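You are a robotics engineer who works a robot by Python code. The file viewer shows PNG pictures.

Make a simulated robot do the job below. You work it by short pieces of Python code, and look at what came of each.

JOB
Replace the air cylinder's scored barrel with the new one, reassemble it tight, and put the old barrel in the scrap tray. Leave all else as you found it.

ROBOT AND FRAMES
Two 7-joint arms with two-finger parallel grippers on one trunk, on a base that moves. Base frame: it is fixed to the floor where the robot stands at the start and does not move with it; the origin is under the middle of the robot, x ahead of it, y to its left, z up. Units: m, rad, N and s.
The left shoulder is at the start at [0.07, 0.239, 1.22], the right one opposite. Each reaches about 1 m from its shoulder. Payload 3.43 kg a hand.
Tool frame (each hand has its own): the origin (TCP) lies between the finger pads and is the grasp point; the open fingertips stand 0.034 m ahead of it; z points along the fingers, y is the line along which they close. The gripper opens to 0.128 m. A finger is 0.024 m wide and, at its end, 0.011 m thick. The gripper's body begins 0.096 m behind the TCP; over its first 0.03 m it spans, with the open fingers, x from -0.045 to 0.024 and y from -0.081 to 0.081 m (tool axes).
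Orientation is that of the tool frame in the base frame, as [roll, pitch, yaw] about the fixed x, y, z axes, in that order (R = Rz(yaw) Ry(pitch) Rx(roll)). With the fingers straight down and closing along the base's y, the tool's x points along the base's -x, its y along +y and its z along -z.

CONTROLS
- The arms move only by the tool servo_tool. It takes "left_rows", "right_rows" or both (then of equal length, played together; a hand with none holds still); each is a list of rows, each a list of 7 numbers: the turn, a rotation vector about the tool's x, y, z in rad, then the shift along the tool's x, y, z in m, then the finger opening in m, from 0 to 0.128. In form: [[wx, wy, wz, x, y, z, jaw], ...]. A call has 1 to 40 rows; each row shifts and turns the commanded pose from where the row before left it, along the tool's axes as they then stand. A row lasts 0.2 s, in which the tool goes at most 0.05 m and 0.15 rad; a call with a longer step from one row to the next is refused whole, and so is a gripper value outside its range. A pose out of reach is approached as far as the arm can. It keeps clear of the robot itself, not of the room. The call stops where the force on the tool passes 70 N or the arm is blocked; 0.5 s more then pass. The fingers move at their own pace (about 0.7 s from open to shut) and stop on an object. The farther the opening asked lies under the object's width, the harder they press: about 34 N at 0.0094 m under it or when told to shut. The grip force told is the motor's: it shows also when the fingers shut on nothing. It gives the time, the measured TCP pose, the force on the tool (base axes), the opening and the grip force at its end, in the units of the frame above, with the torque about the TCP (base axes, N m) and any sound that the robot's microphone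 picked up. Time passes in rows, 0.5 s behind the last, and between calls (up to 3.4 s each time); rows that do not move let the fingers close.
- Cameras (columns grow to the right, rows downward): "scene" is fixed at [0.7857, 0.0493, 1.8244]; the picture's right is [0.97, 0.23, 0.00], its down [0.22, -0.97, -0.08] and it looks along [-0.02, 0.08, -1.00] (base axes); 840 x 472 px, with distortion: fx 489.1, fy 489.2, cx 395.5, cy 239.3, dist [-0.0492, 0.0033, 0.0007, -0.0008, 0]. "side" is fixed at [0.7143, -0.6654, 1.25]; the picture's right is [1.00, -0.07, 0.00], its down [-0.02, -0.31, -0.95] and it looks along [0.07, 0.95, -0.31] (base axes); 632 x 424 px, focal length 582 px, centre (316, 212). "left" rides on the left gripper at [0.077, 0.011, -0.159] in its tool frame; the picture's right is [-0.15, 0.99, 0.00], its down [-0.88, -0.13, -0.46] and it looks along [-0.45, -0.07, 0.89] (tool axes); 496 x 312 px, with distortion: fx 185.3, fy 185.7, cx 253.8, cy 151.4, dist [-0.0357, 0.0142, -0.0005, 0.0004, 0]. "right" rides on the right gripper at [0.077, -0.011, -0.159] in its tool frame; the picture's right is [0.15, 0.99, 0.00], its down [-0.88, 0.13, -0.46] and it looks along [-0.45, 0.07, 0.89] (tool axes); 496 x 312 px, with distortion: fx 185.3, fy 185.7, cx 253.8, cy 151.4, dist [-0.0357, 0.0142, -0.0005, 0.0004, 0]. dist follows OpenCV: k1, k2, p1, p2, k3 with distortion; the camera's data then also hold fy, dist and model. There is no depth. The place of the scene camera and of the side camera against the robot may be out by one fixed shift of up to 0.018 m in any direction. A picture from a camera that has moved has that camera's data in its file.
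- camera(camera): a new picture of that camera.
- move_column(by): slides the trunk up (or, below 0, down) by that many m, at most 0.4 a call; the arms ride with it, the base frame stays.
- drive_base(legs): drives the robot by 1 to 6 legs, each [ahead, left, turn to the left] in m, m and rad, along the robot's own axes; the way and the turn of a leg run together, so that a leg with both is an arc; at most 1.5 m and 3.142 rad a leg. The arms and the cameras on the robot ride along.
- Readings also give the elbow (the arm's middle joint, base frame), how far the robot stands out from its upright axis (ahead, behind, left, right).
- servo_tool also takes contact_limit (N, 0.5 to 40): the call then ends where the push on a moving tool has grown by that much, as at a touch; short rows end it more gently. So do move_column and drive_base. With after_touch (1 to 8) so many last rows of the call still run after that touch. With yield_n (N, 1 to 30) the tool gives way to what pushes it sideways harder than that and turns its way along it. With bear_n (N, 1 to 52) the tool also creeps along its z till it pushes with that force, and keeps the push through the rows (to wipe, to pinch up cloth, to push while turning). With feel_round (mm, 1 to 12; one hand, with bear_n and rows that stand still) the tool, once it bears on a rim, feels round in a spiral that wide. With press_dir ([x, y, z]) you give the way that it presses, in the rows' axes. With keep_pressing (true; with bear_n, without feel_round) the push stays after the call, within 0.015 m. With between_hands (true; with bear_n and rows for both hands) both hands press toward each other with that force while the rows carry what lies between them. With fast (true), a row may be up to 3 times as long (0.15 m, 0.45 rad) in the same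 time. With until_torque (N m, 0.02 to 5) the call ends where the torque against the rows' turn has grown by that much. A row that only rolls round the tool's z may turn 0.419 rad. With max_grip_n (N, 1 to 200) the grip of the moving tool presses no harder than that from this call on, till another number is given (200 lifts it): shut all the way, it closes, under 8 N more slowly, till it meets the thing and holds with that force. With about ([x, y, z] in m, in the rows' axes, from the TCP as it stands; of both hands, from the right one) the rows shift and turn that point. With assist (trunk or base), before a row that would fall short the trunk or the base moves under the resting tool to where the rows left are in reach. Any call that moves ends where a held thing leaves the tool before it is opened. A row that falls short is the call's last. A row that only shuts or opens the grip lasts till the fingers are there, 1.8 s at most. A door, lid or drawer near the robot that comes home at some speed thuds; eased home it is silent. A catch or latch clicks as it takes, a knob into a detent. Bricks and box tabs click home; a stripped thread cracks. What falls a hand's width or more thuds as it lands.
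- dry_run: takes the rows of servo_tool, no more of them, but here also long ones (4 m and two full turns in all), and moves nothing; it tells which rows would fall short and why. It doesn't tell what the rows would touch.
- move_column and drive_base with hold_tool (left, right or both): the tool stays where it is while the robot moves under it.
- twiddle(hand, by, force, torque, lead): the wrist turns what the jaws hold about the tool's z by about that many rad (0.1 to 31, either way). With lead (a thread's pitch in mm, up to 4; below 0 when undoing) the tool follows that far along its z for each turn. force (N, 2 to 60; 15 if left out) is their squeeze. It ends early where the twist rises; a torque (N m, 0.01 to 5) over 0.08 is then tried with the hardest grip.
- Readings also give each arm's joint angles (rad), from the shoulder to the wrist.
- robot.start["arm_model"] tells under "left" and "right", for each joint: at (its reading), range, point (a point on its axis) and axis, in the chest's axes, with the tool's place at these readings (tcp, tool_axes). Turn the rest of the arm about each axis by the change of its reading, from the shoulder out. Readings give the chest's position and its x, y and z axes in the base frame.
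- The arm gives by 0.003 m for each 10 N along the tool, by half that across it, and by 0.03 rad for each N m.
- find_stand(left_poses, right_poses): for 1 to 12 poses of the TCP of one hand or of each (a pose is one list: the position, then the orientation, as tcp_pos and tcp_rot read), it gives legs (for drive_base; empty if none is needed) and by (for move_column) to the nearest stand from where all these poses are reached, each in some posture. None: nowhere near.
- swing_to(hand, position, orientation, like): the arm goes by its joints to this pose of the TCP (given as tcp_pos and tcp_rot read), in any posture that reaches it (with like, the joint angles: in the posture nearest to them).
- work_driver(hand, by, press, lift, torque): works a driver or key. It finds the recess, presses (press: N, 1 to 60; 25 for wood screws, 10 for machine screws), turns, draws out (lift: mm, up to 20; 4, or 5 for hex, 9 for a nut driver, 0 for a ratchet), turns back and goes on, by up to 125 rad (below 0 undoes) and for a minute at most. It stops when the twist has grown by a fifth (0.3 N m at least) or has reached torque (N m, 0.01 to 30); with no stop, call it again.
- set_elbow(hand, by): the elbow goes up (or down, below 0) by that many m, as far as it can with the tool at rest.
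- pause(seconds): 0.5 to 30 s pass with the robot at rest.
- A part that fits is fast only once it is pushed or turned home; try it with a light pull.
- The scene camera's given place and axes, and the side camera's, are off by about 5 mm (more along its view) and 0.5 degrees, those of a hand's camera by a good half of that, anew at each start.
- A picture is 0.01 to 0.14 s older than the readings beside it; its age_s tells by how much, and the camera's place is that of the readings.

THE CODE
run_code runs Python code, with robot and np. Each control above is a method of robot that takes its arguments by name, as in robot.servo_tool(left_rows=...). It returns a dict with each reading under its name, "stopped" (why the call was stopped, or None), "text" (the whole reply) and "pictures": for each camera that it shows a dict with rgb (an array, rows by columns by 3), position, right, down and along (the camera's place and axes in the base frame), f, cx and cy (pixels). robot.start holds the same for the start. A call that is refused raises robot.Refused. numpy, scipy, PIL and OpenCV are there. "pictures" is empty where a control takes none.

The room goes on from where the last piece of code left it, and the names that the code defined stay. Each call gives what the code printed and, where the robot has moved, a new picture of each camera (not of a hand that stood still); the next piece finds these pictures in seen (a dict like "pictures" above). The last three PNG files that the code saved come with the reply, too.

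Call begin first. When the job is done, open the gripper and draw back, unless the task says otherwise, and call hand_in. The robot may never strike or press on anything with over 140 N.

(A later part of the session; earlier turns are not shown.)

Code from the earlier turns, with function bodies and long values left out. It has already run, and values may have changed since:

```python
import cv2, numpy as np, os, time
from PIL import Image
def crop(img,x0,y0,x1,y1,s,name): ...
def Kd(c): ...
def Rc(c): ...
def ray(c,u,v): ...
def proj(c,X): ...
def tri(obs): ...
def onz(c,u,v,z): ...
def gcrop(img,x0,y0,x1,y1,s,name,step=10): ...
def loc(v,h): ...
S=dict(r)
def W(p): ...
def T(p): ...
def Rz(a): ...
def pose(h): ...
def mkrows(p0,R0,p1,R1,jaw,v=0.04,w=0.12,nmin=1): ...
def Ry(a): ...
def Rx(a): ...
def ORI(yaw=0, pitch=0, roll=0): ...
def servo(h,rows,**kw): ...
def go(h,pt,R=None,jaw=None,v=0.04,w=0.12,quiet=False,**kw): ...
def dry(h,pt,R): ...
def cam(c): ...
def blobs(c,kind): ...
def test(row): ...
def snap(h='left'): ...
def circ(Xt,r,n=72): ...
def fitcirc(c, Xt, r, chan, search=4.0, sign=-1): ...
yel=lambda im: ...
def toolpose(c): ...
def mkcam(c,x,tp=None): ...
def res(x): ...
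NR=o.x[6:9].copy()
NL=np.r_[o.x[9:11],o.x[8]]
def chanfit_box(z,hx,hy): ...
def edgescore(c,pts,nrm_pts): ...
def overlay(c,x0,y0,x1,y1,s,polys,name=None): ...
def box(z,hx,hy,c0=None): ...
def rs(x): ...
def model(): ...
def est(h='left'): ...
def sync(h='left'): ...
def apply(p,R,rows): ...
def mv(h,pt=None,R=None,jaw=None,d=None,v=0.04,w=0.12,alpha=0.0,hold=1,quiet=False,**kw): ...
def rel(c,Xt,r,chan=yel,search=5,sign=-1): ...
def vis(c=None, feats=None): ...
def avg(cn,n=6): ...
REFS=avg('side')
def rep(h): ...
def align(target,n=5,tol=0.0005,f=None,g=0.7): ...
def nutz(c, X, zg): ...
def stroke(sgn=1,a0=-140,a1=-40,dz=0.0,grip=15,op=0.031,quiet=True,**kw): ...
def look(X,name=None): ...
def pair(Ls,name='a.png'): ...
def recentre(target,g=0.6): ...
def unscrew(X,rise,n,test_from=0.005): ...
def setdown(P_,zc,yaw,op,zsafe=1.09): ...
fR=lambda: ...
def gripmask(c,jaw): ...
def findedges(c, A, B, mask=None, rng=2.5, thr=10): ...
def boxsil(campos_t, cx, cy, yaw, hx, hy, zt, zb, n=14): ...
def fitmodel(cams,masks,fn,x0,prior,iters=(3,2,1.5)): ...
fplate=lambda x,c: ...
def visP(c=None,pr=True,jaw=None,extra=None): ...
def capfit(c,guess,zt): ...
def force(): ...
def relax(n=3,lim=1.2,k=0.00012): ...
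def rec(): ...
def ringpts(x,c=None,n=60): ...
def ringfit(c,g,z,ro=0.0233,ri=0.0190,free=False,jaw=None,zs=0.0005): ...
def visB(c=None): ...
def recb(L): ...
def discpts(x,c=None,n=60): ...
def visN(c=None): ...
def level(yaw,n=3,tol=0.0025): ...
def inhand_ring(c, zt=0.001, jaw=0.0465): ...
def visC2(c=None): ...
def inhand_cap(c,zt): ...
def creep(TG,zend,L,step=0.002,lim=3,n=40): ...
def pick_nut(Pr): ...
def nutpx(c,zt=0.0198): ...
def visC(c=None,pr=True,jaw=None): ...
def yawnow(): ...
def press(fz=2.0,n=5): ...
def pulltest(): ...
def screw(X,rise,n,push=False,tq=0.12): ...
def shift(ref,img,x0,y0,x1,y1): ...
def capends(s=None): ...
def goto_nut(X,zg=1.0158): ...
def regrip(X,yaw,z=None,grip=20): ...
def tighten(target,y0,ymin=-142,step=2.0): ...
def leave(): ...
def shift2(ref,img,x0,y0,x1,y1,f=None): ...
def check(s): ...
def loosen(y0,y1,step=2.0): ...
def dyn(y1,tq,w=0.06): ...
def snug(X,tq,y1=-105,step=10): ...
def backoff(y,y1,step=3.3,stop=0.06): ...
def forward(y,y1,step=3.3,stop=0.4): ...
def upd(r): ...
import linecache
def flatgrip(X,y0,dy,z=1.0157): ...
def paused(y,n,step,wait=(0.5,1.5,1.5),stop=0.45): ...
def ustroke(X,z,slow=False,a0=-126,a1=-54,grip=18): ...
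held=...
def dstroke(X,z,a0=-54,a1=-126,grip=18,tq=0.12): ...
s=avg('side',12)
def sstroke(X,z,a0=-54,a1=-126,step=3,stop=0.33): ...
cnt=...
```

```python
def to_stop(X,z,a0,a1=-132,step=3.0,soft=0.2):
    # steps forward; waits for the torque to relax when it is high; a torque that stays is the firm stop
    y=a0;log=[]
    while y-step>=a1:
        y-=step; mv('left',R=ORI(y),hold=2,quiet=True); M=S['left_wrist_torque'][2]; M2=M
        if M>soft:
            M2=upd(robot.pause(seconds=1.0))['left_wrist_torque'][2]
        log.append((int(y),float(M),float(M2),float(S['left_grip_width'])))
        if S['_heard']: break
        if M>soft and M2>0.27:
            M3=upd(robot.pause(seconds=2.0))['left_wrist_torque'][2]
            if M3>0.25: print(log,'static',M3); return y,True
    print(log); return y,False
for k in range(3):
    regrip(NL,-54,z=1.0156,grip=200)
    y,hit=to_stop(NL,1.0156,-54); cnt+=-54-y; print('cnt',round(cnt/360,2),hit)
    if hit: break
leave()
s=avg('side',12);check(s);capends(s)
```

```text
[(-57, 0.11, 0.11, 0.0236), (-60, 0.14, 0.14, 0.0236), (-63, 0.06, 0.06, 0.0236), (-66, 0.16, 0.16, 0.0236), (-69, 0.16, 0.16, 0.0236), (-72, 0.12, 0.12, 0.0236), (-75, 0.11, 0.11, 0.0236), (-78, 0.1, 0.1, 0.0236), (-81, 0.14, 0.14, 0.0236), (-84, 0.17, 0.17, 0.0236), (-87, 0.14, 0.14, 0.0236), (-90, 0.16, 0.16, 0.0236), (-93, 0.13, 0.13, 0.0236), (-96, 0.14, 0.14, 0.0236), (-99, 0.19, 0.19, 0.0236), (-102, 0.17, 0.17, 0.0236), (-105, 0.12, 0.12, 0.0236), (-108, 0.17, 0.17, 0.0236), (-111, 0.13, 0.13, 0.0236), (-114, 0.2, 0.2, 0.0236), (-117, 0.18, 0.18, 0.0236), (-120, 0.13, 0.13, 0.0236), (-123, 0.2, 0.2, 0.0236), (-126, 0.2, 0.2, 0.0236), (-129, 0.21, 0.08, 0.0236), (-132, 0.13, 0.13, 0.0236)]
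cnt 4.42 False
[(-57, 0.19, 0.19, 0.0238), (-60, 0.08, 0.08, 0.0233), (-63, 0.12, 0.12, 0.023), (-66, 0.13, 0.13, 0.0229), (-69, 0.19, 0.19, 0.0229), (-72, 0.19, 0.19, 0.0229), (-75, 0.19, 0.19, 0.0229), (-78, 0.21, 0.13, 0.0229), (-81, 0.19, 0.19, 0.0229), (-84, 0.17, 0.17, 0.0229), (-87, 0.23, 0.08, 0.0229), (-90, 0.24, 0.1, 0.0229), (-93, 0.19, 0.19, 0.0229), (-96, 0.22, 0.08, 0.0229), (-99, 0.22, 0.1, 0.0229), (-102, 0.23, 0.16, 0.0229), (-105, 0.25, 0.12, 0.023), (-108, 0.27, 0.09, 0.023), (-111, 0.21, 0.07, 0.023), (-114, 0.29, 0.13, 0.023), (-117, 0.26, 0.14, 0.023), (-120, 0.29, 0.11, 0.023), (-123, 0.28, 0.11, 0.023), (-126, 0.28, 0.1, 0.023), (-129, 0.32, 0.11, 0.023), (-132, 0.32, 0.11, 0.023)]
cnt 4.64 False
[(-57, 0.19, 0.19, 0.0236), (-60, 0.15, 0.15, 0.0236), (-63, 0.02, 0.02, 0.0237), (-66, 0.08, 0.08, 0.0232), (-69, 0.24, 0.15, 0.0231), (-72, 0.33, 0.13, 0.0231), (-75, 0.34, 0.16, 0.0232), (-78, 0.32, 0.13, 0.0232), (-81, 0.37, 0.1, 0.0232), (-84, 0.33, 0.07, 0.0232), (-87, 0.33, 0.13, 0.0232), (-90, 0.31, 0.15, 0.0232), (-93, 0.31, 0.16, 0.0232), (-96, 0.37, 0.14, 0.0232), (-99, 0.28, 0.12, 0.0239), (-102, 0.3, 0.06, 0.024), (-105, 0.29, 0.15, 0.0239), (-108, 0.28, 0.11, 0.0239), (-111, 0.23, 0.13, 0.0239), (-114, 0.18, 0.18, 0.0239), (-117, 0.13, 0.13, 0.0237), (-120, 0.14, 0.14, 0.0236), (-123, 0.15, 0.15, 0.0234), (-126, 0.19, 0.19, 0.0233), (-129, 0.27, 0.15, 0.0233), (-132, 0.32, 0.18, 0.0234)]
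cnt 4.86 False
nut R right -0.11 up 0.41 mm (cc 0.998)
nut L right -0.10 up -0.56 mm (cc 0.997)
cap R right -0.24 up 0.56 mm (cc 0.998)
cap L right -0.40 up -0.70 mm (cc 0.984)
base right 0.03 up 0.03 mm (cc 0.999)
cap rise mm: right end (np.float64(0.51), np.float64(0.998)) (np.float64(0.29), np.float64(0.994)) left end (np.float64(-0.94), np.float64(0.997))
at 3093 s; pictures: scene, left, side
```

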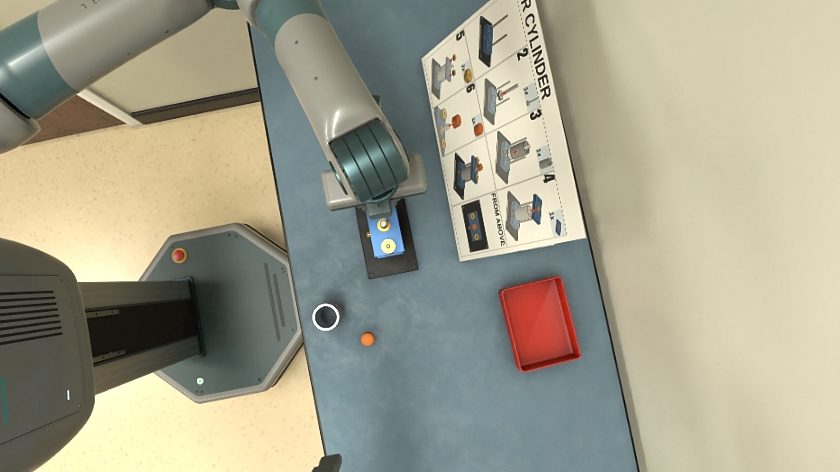

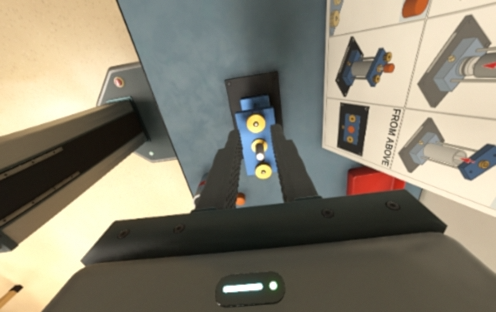

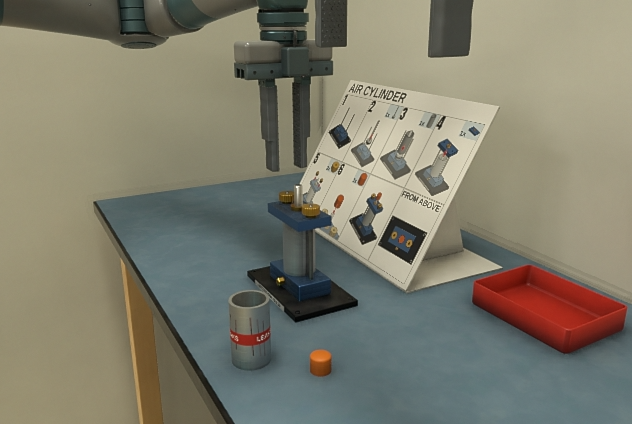

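```python
goto_nut(NL,1.0158)
y=flatgrip(NL,-58,-9,z=1.0152)
y=paused(y,20,-2.0,wait=(0.5,1.5),stop=0.38)
```

```text
vis tcp [ 0.7346 -0.1564  1.0352] read [ 0.734  -0.1571  1.0352] errs [[0.56, 0.64]]
l t 3097.2 T [ 0.7357 -0.1566  1.017 ] ypr [-90.3   -0.11   0.26] F [-0.4 -0.  -0.2] M [-0.02  0.03  0.  ] w 0.0336 gf 0.0  
vis tcp [ 0.735  -0.1555  1.0177] read [ 0.7347 -0.1558  1.0177] errs [[0.26, 0.29]]
vis tcp [ 0.7351 -0.1568  1.0177] read [ 0.7351 -0.1557  1.0177] errs [[-0.05, -1.07]]
try -58 0.0239 -0.01
try -67 0.0232 -0.02
try -76 0.0236 0.0
try -85 0.0238 -0.05
use -67 0.0235
-68.6 [0.28, 0.16, 0.12] 0.0235
-70.5 [0.29, 0.18, 0.1] 0.0235
-72.4 [0.22, 0.13, 0.1] 0.0235
-74.5 [0.32, 0.22, 0.14] 0.0236
-76.5 [0.35, 0.22, 0.09] 0.0236
-78.6 [0.35, 0.21, 0.22] 0.0233
-80.4 [0.37, 0.19, 0.11] 0.0232
-81.9 [0.33, 0.34, 0.33] 0.0234
-84.3 [0.36, 0.32, 0.32] 0.0238
-86.2 [0.33, 0.3, 0.31] 0.0235
-88.5 [0.3, 0.26, 0.24] 0.0235
-90.2 [0.27, 0.2, 0.19] 0.0235
-92.4 [0.19, 0.25, 0.14] 0.0235
-94.2 [0.21, 0.18, 0.14] 0.0235
-96.6 [0.19, 0.15, 0.1] 0.0238
-98.5 [0.14, 0.13, 0.11] 0.0237
-100.7 [0.08, 0.02, -0.02] 0.0236
-102.6 [0.11, 0.05, 0.03] 0.0232
-104.6 [0.11, 0.13, 0.11] 0.0231
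-106.5 [0.25, 0.19, 0.15] 0.0231
at 3174 s; pictures: scene, left, side
```

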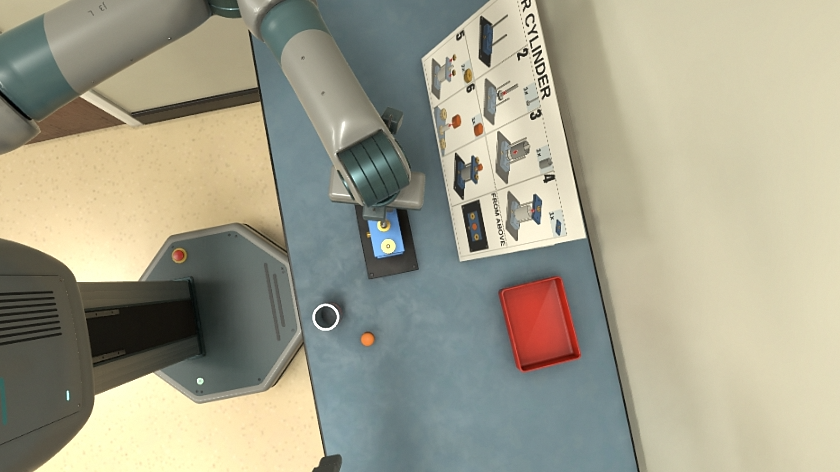

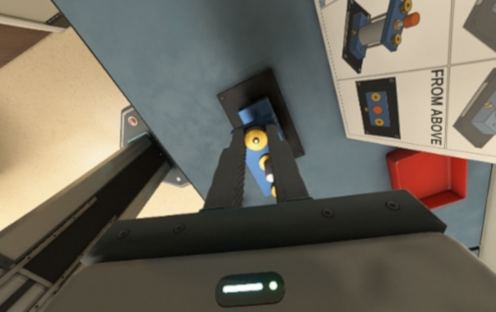

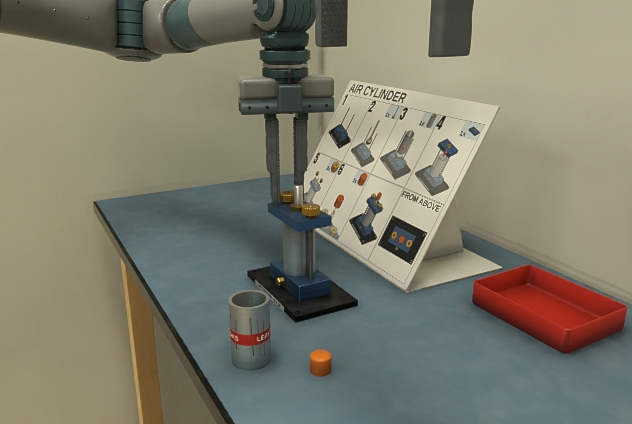

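```python
leave()
sc_=avg('scene',12); sd_=avg('side',12)
check(sd_);capends(sd_)
a=np.clip(sc_['rgb'],0,255).astype(np.uint8)[0:275,410:600]
a=cv2.resize(a,None,fx=5,fy=5,interpolation=cv2.INTER_LANCZOS4)
Image.fromarray(np.rot90(a,1)).save('a.png')
b=np.clip(sd_['rgb'],0,255).astype(np.uint8)[70:300,290:510]
Image.fromarray(cv2.resize(b,None,fx=5,fy=5,interpolation=cv2.INTER_LANCZOS4)).save('b.png')
st0=robot.start['pictures']
print(st0.keys())
Image.fromarray(cv2.resize(st0['side']['rgb'][150:380,130:400],None,fx=4,fy=4,interpolation=cv2.INTER_LANCZOS4)).save('c.png')
```

```text
nut R right -0.16 up 0.43 mm (cc 0.998)
nut L right -0.07 up -0.53 mm (cc 0.997)
cap R right -0.28 up 0.60 mm (cc 0.998)
cap L right -0.53 up -0.58 mm (cc 0.984)
base right -0.02 up 0.03 mm (cc 0.999)
cap rise mm: right end (np.float64(0.51), np.float64(0.998)) (np.float64(0.29), np.float64(0.995)) left end (np.float64(-0.94), np.float64(0.996))
dict_keys(['scene', 'right', 'left', 'side'])
at 3178 s; pictures: scene, left, side, a.png, b.png, c.png
```

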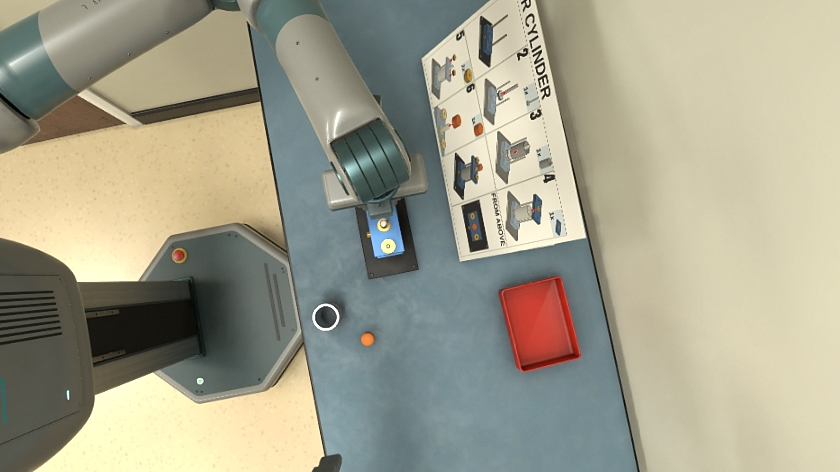

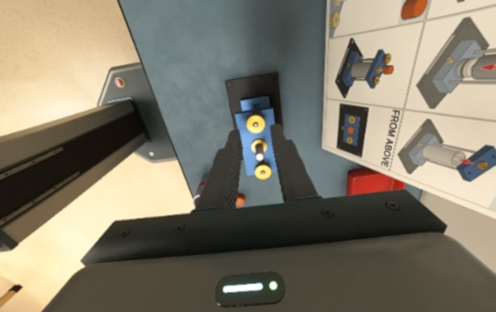

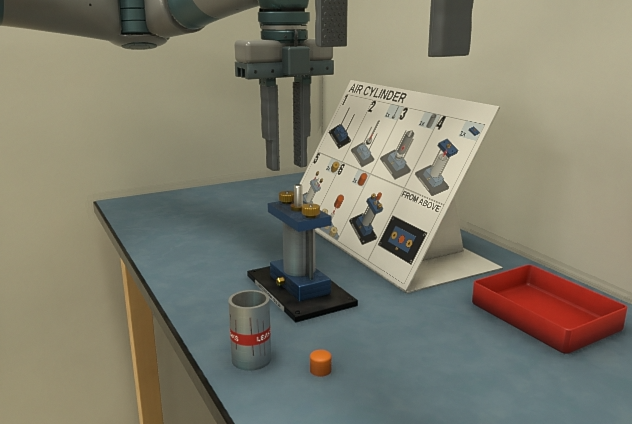

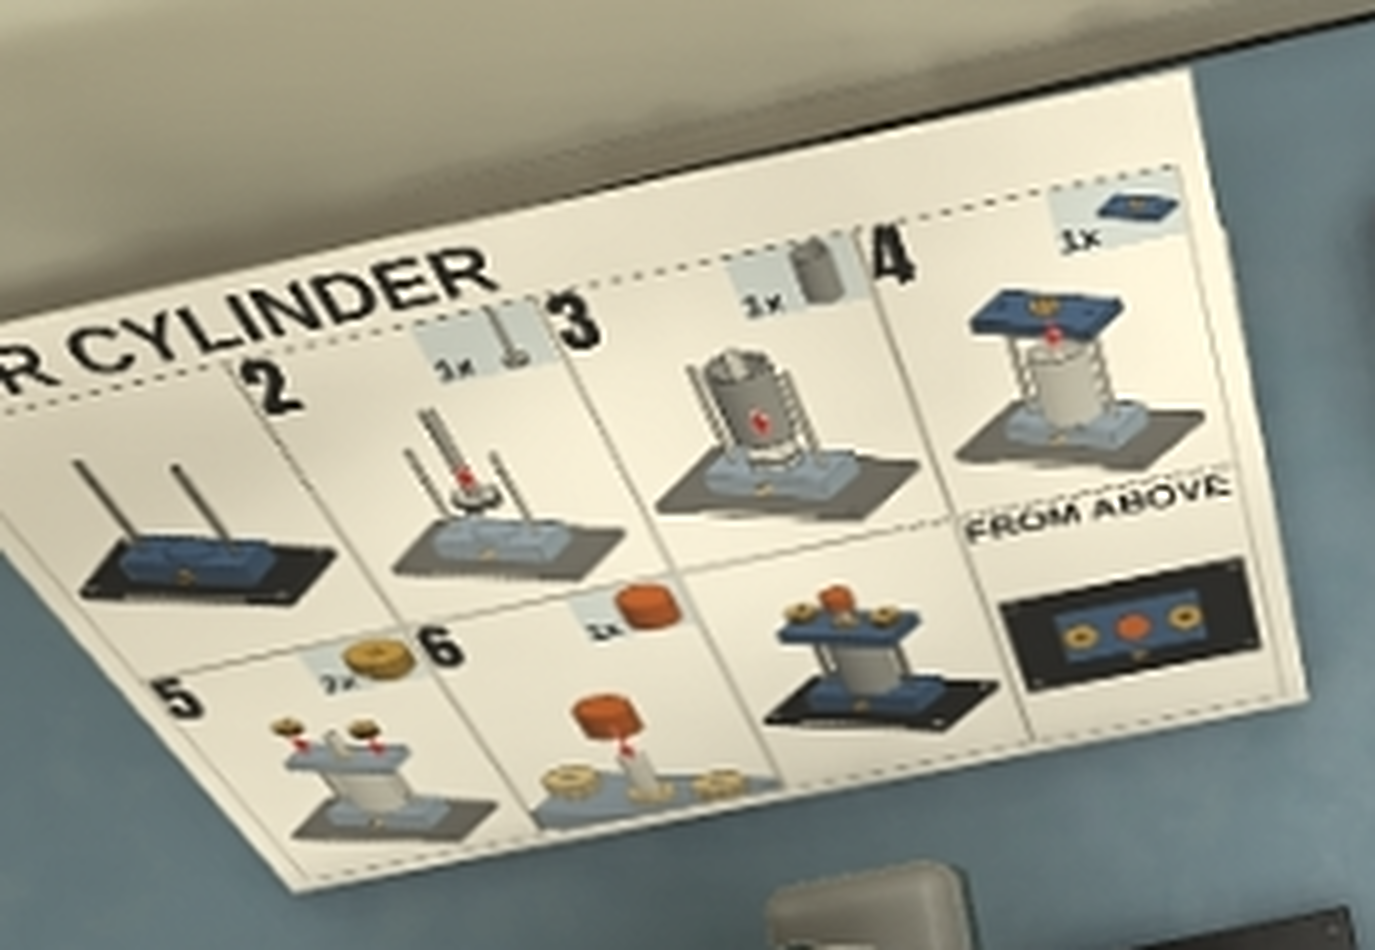

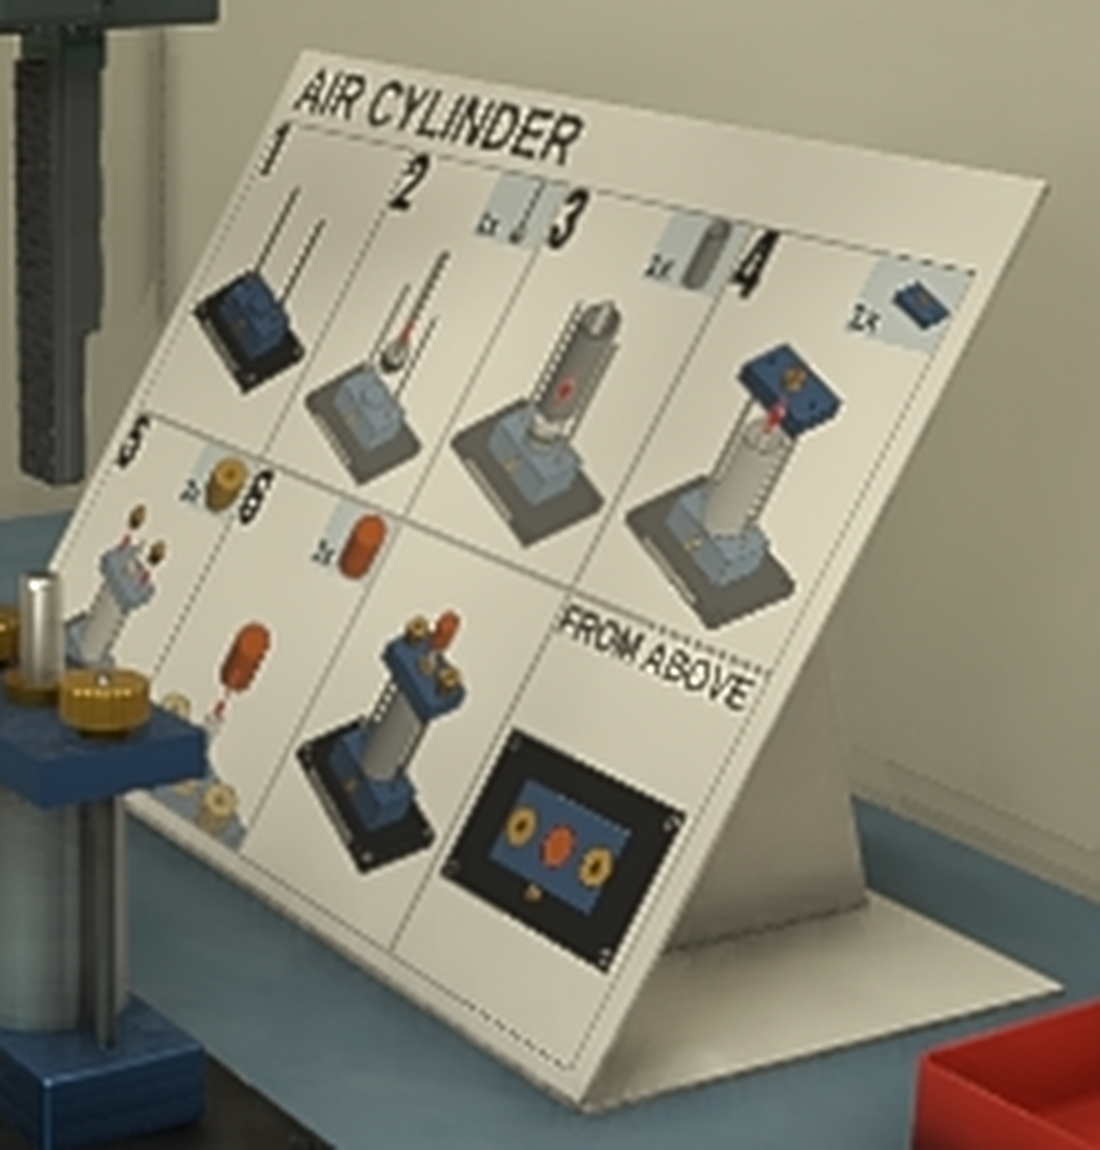

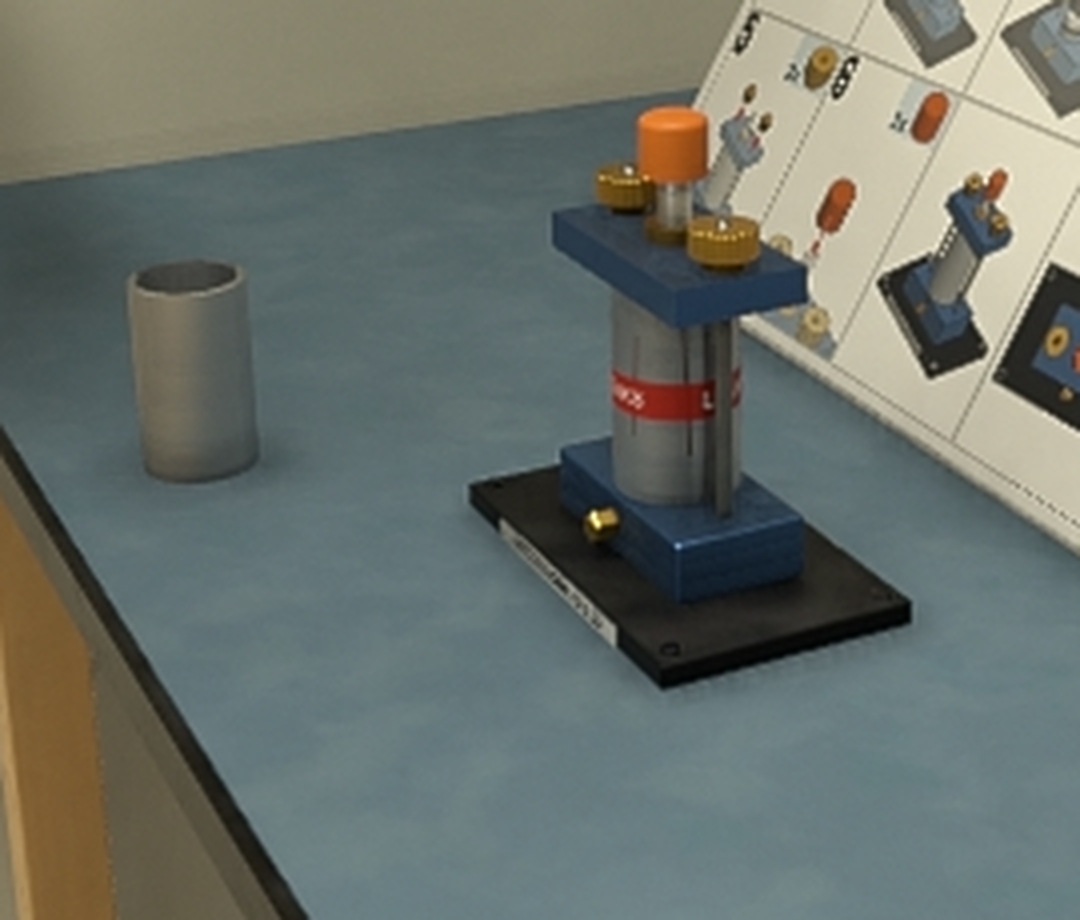

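```python
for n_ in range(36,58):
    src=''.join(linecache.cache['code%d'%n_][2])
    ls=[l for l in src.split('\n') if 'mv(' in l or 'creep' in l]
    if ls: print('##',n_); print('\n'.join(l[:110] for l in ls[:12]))
src=np.float32([[254.5,279.5],[284.5,306],[284.5,312],[254.5,285.5]]);dst=np.float32([[60,40],[1140,40],[1140,160],[60,160]])
H=cv2.getPerspectiveTransform(src,dst)
Image.fromarray(np.clip(cv2.warpPerspective(np.float32(REFS['rgb']),H,(1200,200),flags=cv2.INTER_LANCZOS4),0,255).astype(np.uint8)).save('a.png')
```

```text
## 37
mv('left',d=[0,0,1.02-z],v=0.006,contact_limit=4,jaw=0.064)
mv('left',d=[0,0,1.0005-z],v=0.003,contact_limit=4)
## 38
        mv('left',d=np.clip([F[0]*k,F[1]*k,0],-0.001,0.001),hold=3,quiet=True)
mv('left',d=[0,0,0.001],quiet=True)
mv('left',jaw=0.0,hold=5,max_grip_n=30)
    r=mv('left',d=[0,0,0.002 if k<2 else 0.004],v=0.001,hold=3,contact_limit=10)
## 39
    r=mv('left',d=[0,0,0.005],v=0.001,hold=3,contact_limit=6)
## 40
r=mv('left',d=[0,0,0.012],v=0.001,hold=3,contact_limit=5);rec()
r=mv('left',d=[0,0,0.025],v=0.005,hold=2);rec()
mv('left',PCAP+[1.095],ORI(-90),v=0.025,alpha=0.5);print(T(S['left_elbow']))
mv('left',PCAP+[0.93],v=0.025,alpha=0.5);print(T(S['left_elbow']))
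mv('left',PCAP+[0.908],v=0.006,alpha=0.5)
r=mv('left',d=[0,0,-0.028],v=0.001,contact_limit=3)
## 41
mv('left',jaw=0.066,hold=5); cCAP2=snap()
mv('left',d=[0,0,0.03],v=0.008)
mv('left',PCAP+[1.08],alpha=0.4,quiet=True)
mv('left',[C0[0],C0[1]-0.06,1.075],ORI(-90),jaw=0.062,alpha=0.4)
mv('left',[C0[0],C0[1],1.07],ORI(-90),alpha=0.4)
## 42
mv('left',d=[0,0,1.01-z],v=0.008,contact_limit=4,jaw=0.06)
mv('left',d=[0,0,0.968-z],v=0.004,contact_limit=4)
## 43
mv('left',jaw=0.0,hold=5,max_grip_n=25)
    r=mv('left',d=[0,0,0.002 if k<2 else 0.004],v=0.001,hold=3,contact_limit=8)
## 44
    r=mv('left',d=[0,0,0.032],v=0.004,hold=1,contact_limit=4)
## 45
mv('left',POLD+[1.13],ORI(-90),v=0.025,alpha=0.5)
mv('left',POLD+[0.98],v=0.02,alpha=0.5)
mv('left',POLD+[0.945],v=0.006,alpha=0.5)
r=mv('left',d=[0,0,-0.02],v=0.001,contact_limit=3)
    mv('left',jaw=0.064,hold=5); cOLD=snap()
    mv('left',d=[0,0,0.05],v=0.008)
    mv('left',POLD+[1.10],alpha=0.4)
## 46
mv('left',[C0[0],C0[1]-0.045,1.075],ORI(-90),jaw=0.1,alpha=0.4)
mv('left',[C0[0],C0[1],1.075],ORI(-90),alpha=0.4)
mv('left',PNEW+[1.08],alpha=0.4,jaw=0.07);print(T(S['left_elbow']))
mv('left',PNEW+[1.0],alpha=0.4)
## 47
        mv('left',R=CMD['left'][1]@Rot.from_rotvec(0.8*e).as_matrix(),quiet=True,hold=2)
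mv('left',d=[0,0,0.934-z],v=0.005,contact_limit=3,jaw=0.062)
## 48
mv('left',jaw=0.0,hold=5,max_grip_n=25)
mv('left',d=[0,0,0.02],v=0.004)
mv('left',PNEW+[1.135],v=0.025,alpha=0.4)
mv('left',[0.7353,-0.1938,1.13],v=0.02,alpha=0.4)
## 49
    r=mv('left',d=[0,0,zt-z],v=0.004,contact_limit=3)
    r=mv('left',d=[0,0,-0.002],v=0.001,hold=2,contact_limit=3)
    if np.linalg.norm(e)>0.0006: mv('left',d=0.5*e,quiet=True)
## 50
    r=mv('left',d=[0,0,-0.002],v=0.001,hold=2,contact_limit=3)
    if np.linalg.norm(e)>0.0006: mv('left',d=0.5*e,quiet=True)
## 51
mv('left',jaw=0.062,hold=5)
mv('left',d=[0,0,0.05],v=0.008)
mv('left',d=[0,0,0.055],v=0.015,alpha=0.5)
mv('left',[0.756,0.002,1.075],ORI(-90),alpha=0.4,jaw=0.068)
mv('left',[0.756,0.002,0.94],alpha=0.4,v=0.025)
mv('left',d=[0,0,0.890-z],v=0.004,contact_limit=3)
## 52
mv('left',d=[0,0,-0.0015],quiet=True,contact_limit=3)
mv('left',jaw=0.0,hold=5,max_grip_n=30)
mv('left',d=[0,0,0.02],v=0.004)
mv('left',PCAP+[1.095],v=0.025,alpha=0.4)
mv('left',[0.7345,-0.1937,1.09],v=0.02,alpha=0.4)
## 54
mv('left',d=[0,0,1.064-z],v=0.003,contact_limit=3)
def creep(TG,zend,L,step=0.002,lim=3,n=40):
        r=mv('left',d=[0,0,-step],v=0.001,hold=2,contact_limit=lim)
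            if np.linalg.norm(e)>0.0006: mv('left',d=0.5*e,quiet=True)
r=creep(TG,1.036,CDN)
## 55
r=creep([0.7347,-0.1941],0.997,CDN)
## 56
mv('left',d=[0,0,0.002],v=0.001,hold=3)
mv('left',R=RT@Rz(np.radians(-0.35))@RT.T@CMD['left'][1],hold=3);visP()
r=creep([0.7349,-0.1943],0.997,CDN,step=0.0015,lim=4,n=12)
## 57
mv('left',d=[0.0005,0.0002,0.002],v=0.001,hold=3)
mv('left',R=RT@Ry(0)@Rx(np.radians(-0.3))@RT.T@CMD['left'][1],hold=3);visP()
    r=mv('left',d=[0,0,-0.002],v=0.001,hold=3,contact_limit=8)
at 3178 s; pictures: a.png
```

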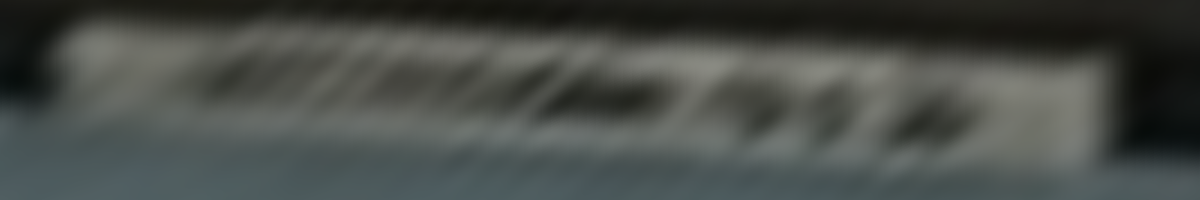

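```python
def creepturn(y,y1,step=2.5,soft=0.24):
    # small steps; waits after a step whose torque is high; counts only steps in which the pads keep their width
    sg=np.sign(y1-y); log=[]; w0=S['left_grip_width']; ys=y
    while (y1-y)*sg>0.01:
        y+=sg*min(step,abs(y1-y)); mv('left',R=ORI(y),hold=2,quiet=True); M=S['left_wrist_torque'][2]
        if abs(M)>soft: upd(robot.pause(seconds=1.0 if abs(M)<0.3 else 2.0))
        log.append((float(M),int(S['left_grip_width']*1e4+.5)))
        if S['_heard']: break
    print(log); return y
goto_nut(NL,1.0158)
y=flatgrip(NL,-139,3,z=1.0154)
y0=y; y=creepturn(y,y+100,step=2.0)
capends()
```

```text
vis tcp [ 0.7356 -0.1567  1.0378] read [ 0.7361 -0.1565  1.0378] errs [[-0.51, -0.27]]
vis tcp [ 0.735  -0.1569  1.0363] read [ 0.7359 -0.1569  1.0363] errs [[-0.89, 0.06]]
l t 3183.2 T [ 0.7342 -0.1568  1.0158] ypr [-90.08  -0.23   0.03] F [-0.4 -0.2 -0.2] M [-0.   -0.01  0.04] w 0.0343 gf 0.0  
vis tcp [ 0.7342 -0.1572  1.0159] read [ 0.7345 -0.1575  1.0159] errs [[-0.32, 0.31]]
try -139 0.0233 0.04
try -136 0.0233 0.0
try -133 0.0233 -0.09
try -130 0.0234 -0.06
use -139 0.0234
[(-0.19, 233), (-0.14, 233), (-0.2, 233), (-0.11, 233), (-0.19, 233), (-0.21, 233), (-0.26, 234), (-0.21, 234), (-0.23, 234), (-0.25, 234), (-0.26, 234), (-0.26, 234), (-0.31, 234), (-0.26, 234), (-0.28, 234), (-0.24, 234), (-0.31, 234), (-0.24, 234), (-0.26, 234), (-0.26, 234), (-0.24, 234), (-0.22, 234), (-0.17, 234), (-0.26, 234), (-0.25, 234), (-0.21, 234), (-0.22, 234), (-0.2, 234), (-0.3, 234), (-0.2, 234), (-0.21, 234), (-0.23, 234), (-0.24, 234), (-0.19, 234), (-0.21, 234), (-0.18, 234), (-0.16, 234), (-0.25, 234), (-0.23, 234), (-0.1, 234), (-0.19, 234), (-0.14, 234), (-0.22, 234), (-0.15, 234), (-0.19, 234), (-0.21, 234), (-0.16, 234), (-0.17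, 234), (-0.17, 235), (-0.18, 235)]
cap rise mm: right end (np.float64(0.51), np.float64(0.998)) (np.float64(0.58), np.float64(0.997)) left end (np.float64(0.07), np.float64(0.992))
at 3260 s; pictures: scene, left, side
```

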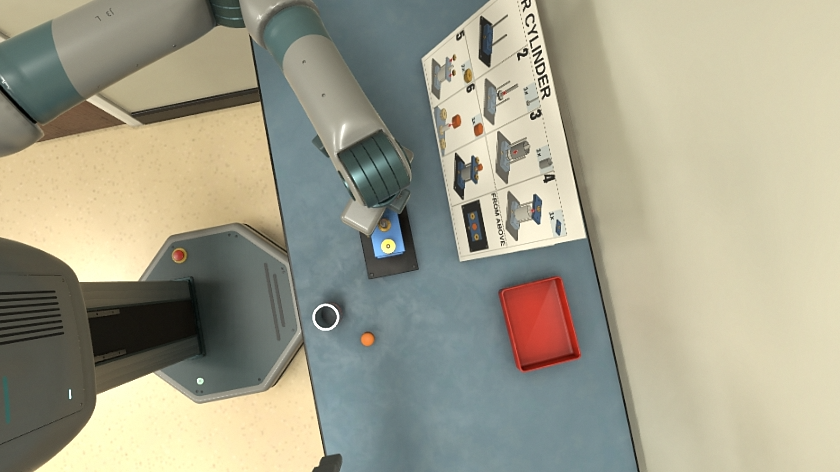

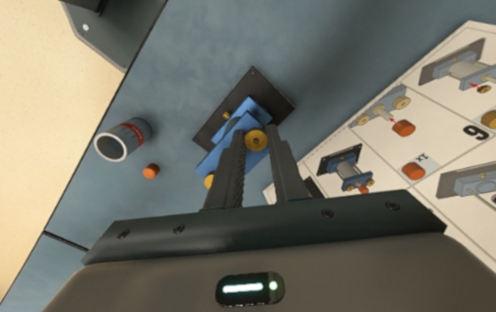

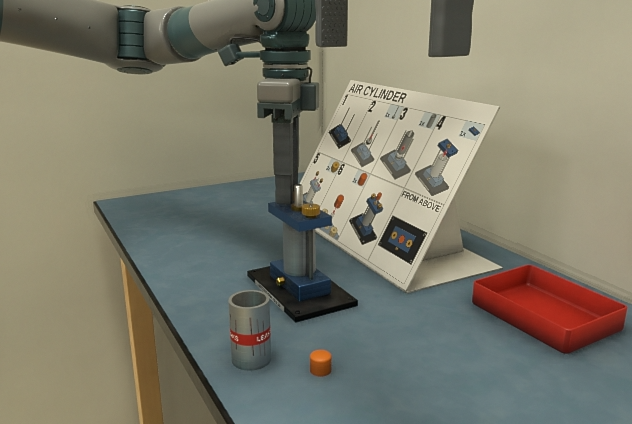

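```python
backL=98.
for k in range(2):
    regrip(NL,-111-0*k,z=1.0158,grip=200)
    y=creepturn(-111,-39,step=3.0); backL+=70
for k in range(4):
    ustroke(NL,1.0160); backL+=72
leave()
s=avg('side',12);check(s);capends(s);print(backL)
```

```text
[(-0.12, 235), (-0.1, 234), (-0.18, 234), (-0.21, 234), (-0.17, 234), (-0.18, 234), (-0.14, 234), (-0.16, 234), (-0.16, 234), (-0.13, 234), (-0.11, 234), (-0.13, 234), (-0.12, 234), (-0.18, 234), (-0.15, 234), (-0.13, 234), (-0.13, 234), (-0.14, 234), (-0.1, 234), (-0.14, 234), (-0.1, 234), (-0.11, 234), (-0.08, 234), (-0.13, 234)]
[(-0.14, 237), (-0.11, 237), (-0.09, 237), (-0.1, 237), (-0.08, 237), (-0.13, 237), (-0.06, 237), (-0.05, 237), (-0.06, 237), (-0.07, 237), (-0.06, 237), (-0.12, 237), (-0.06, 237), (-0.09, 237), (-0.1, 237), (-0.1, 237), (-0.04, 237), (-0.07, 237), (-0.08, 237), (-0.02, 237), (-0.08, 237), (-0.06, 237), (-0.03, 237), (-0.05, 237)]
nut R right -0.09 up 0.42 mm (cc 0.997)
nut L right 0.01 up 0.49 mm (cc 0.998)
cap R right -0.10 up 0.22 mm (cc 0.997)
cap L right 0.30 up -0.18 mm (cc 0.990)
base right -0.01 up -0.04 mm (cc 0.999)
cap rise mm: right end (np.float64(-0.07), np.float64(1.0)) (np.float64(0.15), np.float64(0.998)) left end (np.float64(0.07), np.float64(0.995))
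526.0
at 3344 s; pictures: scene, left, side
```

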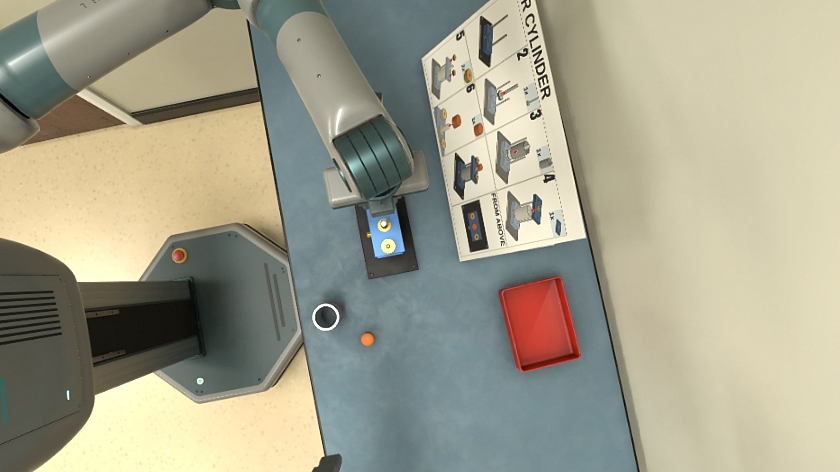

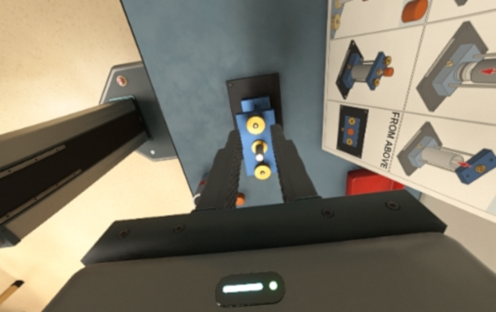

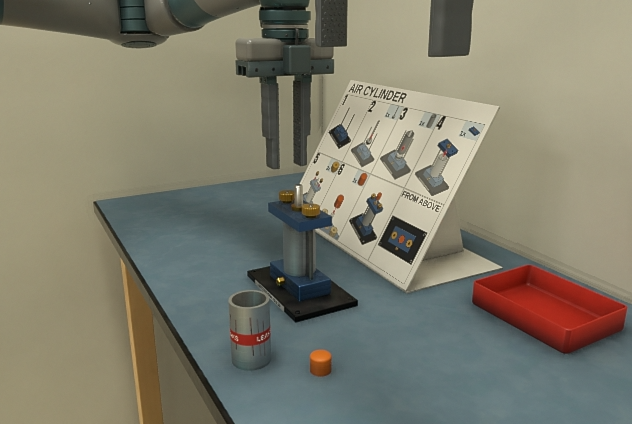

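```python
goto_nut(NR,1.0162)
fwR=0
for k in range(7):
    regrip(NR,-54,z=1.0160,grip=200)
    y,hit=to_stop(NR,1.0160,-54,a1=-126); fwR+=-54-y; print('fwR',fwR,hit)
    if hit or S['_heard']: break
capends()
```

```text
vis tcp [ 0.7329 -0.2312  1.0358] read [ 0.7331 -0.2313  1.0358] errs [[-0.15, 0.04]]
vis tcp [ 0.7341 -0.2311  1.0355] read [ 0.7341 -0.2312  1.0355] errs [[-0.01, 0.11]]
l t 3349.4 T [ 0.7346 -0.2323  1.0181] ypr [-90.02   0.     0.09] F [-1.1  0.   0.2] M [-0.03 -0.01  0.  ] w 0.0341 gf 0.2  
vis tcp [ 0.7345 -0.2308  1.0174] read [ 0.7344 -0.2317  1.0174] errs [[0.09, 0.87]]
[(-57, 0.02, 0.02, 0.0237), (-60, 0.03, 0.03, 0.0237), (-63, 0.0, 0.0, 0.0237), (-66, 0.02, 0.02, 0.0237), (-69, 0.06, 0.06, 0.0237), (-72, 0.06, 0.06, 0.0237), (-75, 0.0, 0.0, 0.0237), (-78, 0.04, 0.04, 0.0237), (-81, 0.01, 0.01, 0.0237), (-84, 0.01, 0.01, 0.0237), (-87, 0.04, 0.04, 0.0237), (-90, 0.02, 0.02, 0.0237), (-93, 0.01, 0.01, 0.0237), (-96, 0.01, 0.01, 0.0237), (-99, 0.03, 0.03, 0.0237), (-102, 0.06, 0.06, 0.0237), (-105, 0.01, 0.01, 0.0237), (-108, -0.01, -0.01, 0.0237), (-111, 0.01, 0.01, 0.0237), (-114, 0.04, 0.04, 0.0237), (-117, 0.08, 0.08, 0.0237), (-120, 0.02, 0.02, 0.0237), (-123, 0.02, 0.02, 0.0237), (-126, 0.04, 0.04, 0.0237)]
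fwR 72.0 False
[(-57, 0.01, 0.01, 0.0235), (-60, 0.04, 0.04, 0.0235), (-63, 0.02, 0.02, 0.0235), (-66, 0.0, 0.0, 0.0235), (-69, 0.02, 0.02, 0.0235), (-72, 0.0, 0.0, 0.0234), (-75, 0.01, 0.01, 0.0234), (-78, 0.01, 0.01, 0.0234), (-81, 0.04, 0.04, 0.0234), (-84, 0.03, 0.03, 0.0234), (-87, 0.02, 0.02, 0.0234), (-90, 0.03, 0.03, 0.0234), (-93, 0.05, 0.05, 0.0234), (-96, 0.0, 0.0, 0.0234), (-99, 0.05, 0.05, 0.0234), (-102, 0.05, 0.05, 0.0234), (-105, 0.07, 0.07, 0.0234), (-108, 0.02, 0.02, 0.0234), (-111, 0.03, 0.03, 0.0234), (-114, 0.02, 0.02, 0.0234), (-117, 0.06, 0.06, 0.0234), (-120, 0.05, 0.05, 0.0234), (-123, 0.03, 0.03, 0.0234), (-126, 0.05, 0.05, 0.0234)]
fwR 144.0 False
[(-57, 0.04, 0.04, 0.0235), (-60, -0.01, -0.01, 0.0235), (-63, 0.04, 0.04, 0.0235), (-66, 0.02, 0.02, 0.0235), (-69, 0.05, 0.05, 0.0235), (-72, 0.03, 0.03, 0.0235), (-75, 0.06, 0.06, 0.0235), (-78, 0.05, 0.05, 0.0235), (-81, 0.03, 0.03, 0.0235), (-84, 0.03, 0.03, 0.0235), (-87, 0.06, 0.06, 0.0235), (-90, 0.05, 0.05, 0.0235), (-93, 0.02, 0.02, 0.0235), (-96, 0.04, 0.04, 0.0235), (-99, 0.1, 0.1, 0.0235), (-102, 0.08, 0.08, 0.0235), (-105, 0.08, 0.08, 0.0235), (-108, 0.1, 0.1, 0.0235), (-111, 0.08, 0.08, 0.0235), (-114, 0.08, 0.08, 0.0235), (-117, 0.05, 0.05, 0.0235), (-120, 0.06, 0.06, 0.0235), (-123, 0.07, 0.07, 0.0235), (-126, 0.14, 0.14, 0.0234)]
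fwR 216.0 False
[(-57, 0.26, 0.29, 0.0237), (-60, 0.29, 0.24, 0.0237), (-63, 0.18, 0.18, 0.0237), (-66, 0.1, 0.1, 0.0235), (-69, 0.12, 0.12, 0.0234), (-72, 0.18, 0.18, 0.0233), (-75, 0.29, 0.23, 0.0232), (-78, 0.44, 0.4, 0.0233)] static 0.33
fwR 240.0 True
cap rise mm: right end (np.float64(-0.36), np.float64(0.998)) (np.float64(-0.14), np.float64(0.995)) left end (np.float64(0.87), np.float64(0.998))
at 3441 s; pictures: scene, left, side
```

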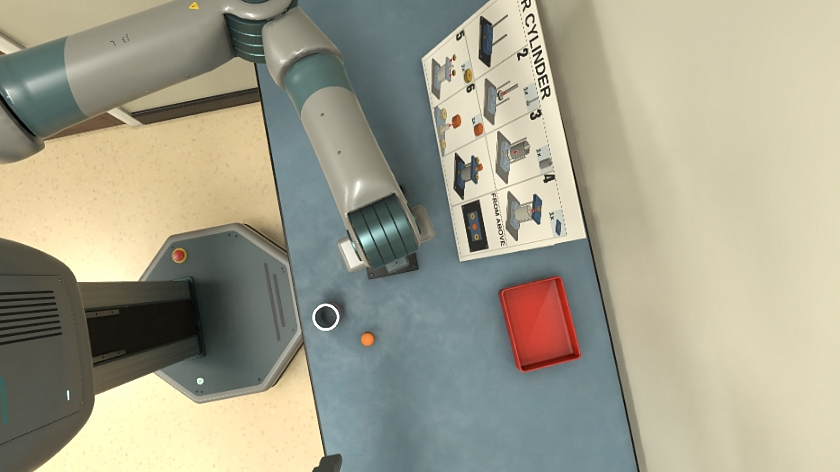

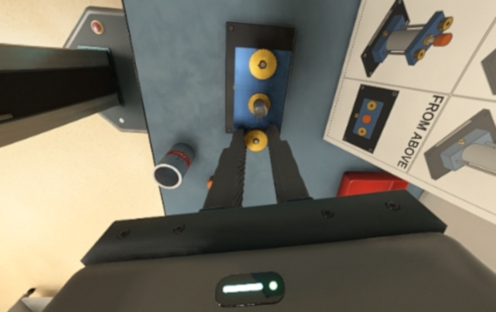

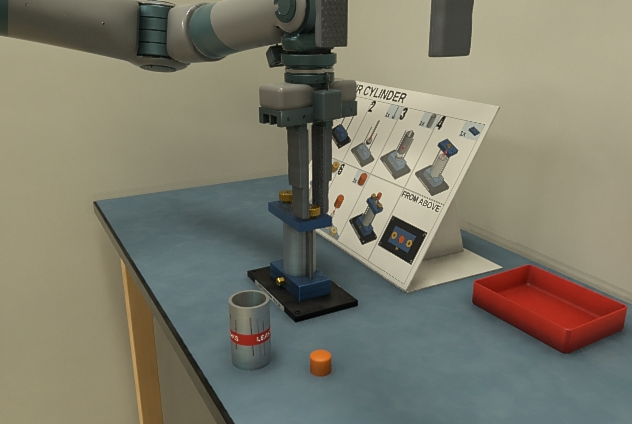

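```python
y=paused(-78,14,2.5,wait=(0.5,1.5),stop=0.6)
print(y)
```

```text
-75.9 [-0.05, 0.01, 0.02] 0.0233
-72.9 [-0.07, -0.03, 0.0] 0.0233
-70.9 [-0.07, -0.06, 0.02] 0.0233
-68.0 [-0.07, -0.06, -0.05] 0.0232
-65.4 [-0.06, -0.05, 0.01] 0.0232
-63.0 [-0.07, -0.04, -0.05] 0.0232
-60.4 [-0.07, -0.03, -0.02] 0.0232
-57.9 [-0.04, -0.07, 0.02] 0.0232
-55.8 [0.0, -0.04, 0.02] 0.0232
-53.2 [-0.06, -0.02, -0.02] 0.0232
-50.7 [-0.08, 0.0, -0.01] 0.0232
-48.1 [-0.07, -0.01, -0.04] 0.0232
-45.8 [-0.08, -0.03, -0.06] 0.0232
-43.1 [-0.04, -0.02, -0.04] 0.0232
-43.0
at 3479 s; pictures: scene, left, side
```

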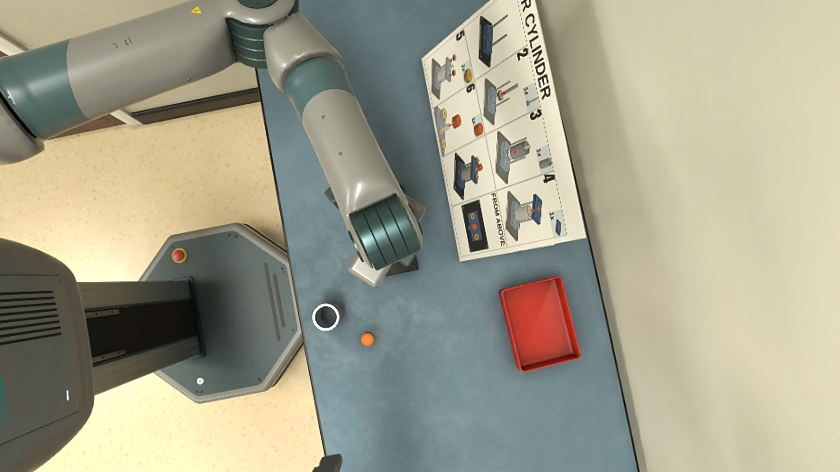

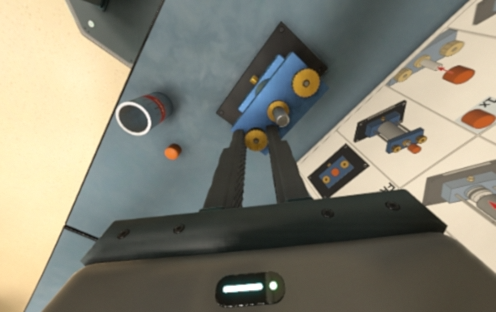

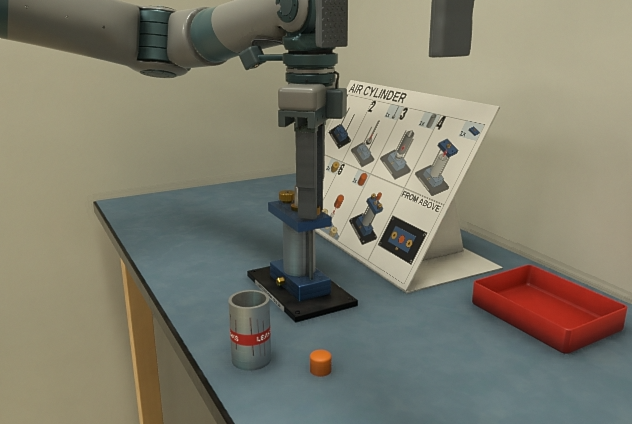

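```python
y,hit=to_stop(NR,1.0160,-43,a1=-130,step=3.0); print(y,hit)
rep('left')
s=avg('side',10);capends(s)
```

```text
[(-46, 0.07, 0.07, 0.0232), (-49, 0.08, 0.08, 0.0232), (-52, 0.06, 0.06, 0.0232), (-55, 0.07, 0.07, 0.0232), (-58, 0.04, 0.04, 0.0232), (-61, 0.07, 0.07, 0.0232), (-64, 0.08, 0.08, 0.0232), (-67, 0.07, 0.07, 0.0232), (-70, 0.09, 0.09, 0.0232), (-73, 0.1, 0.1, 0.0232), (-76, 0.31, 0.27, 0.0232), (-79, 0.41, 0.33, 0.0233)] static 0.32
-79.0 True
l t 3491.7 T [ 0.734  -0.2314  1.0154] ypr [-78.5    0.46   0.61] F [2.8 3.2 0.5] M [ 0.02 -0.24  0.32] w 0.0235 gf 33.1  
cap rise mm: right end (np.float64(-0.29), np.float64(0.999)) (np.float64(-0.07), np.float64(0.996)) left end (np.float64(0.8), np.float64(0.998))
at 3492 s; pictures: scene, left, side
```

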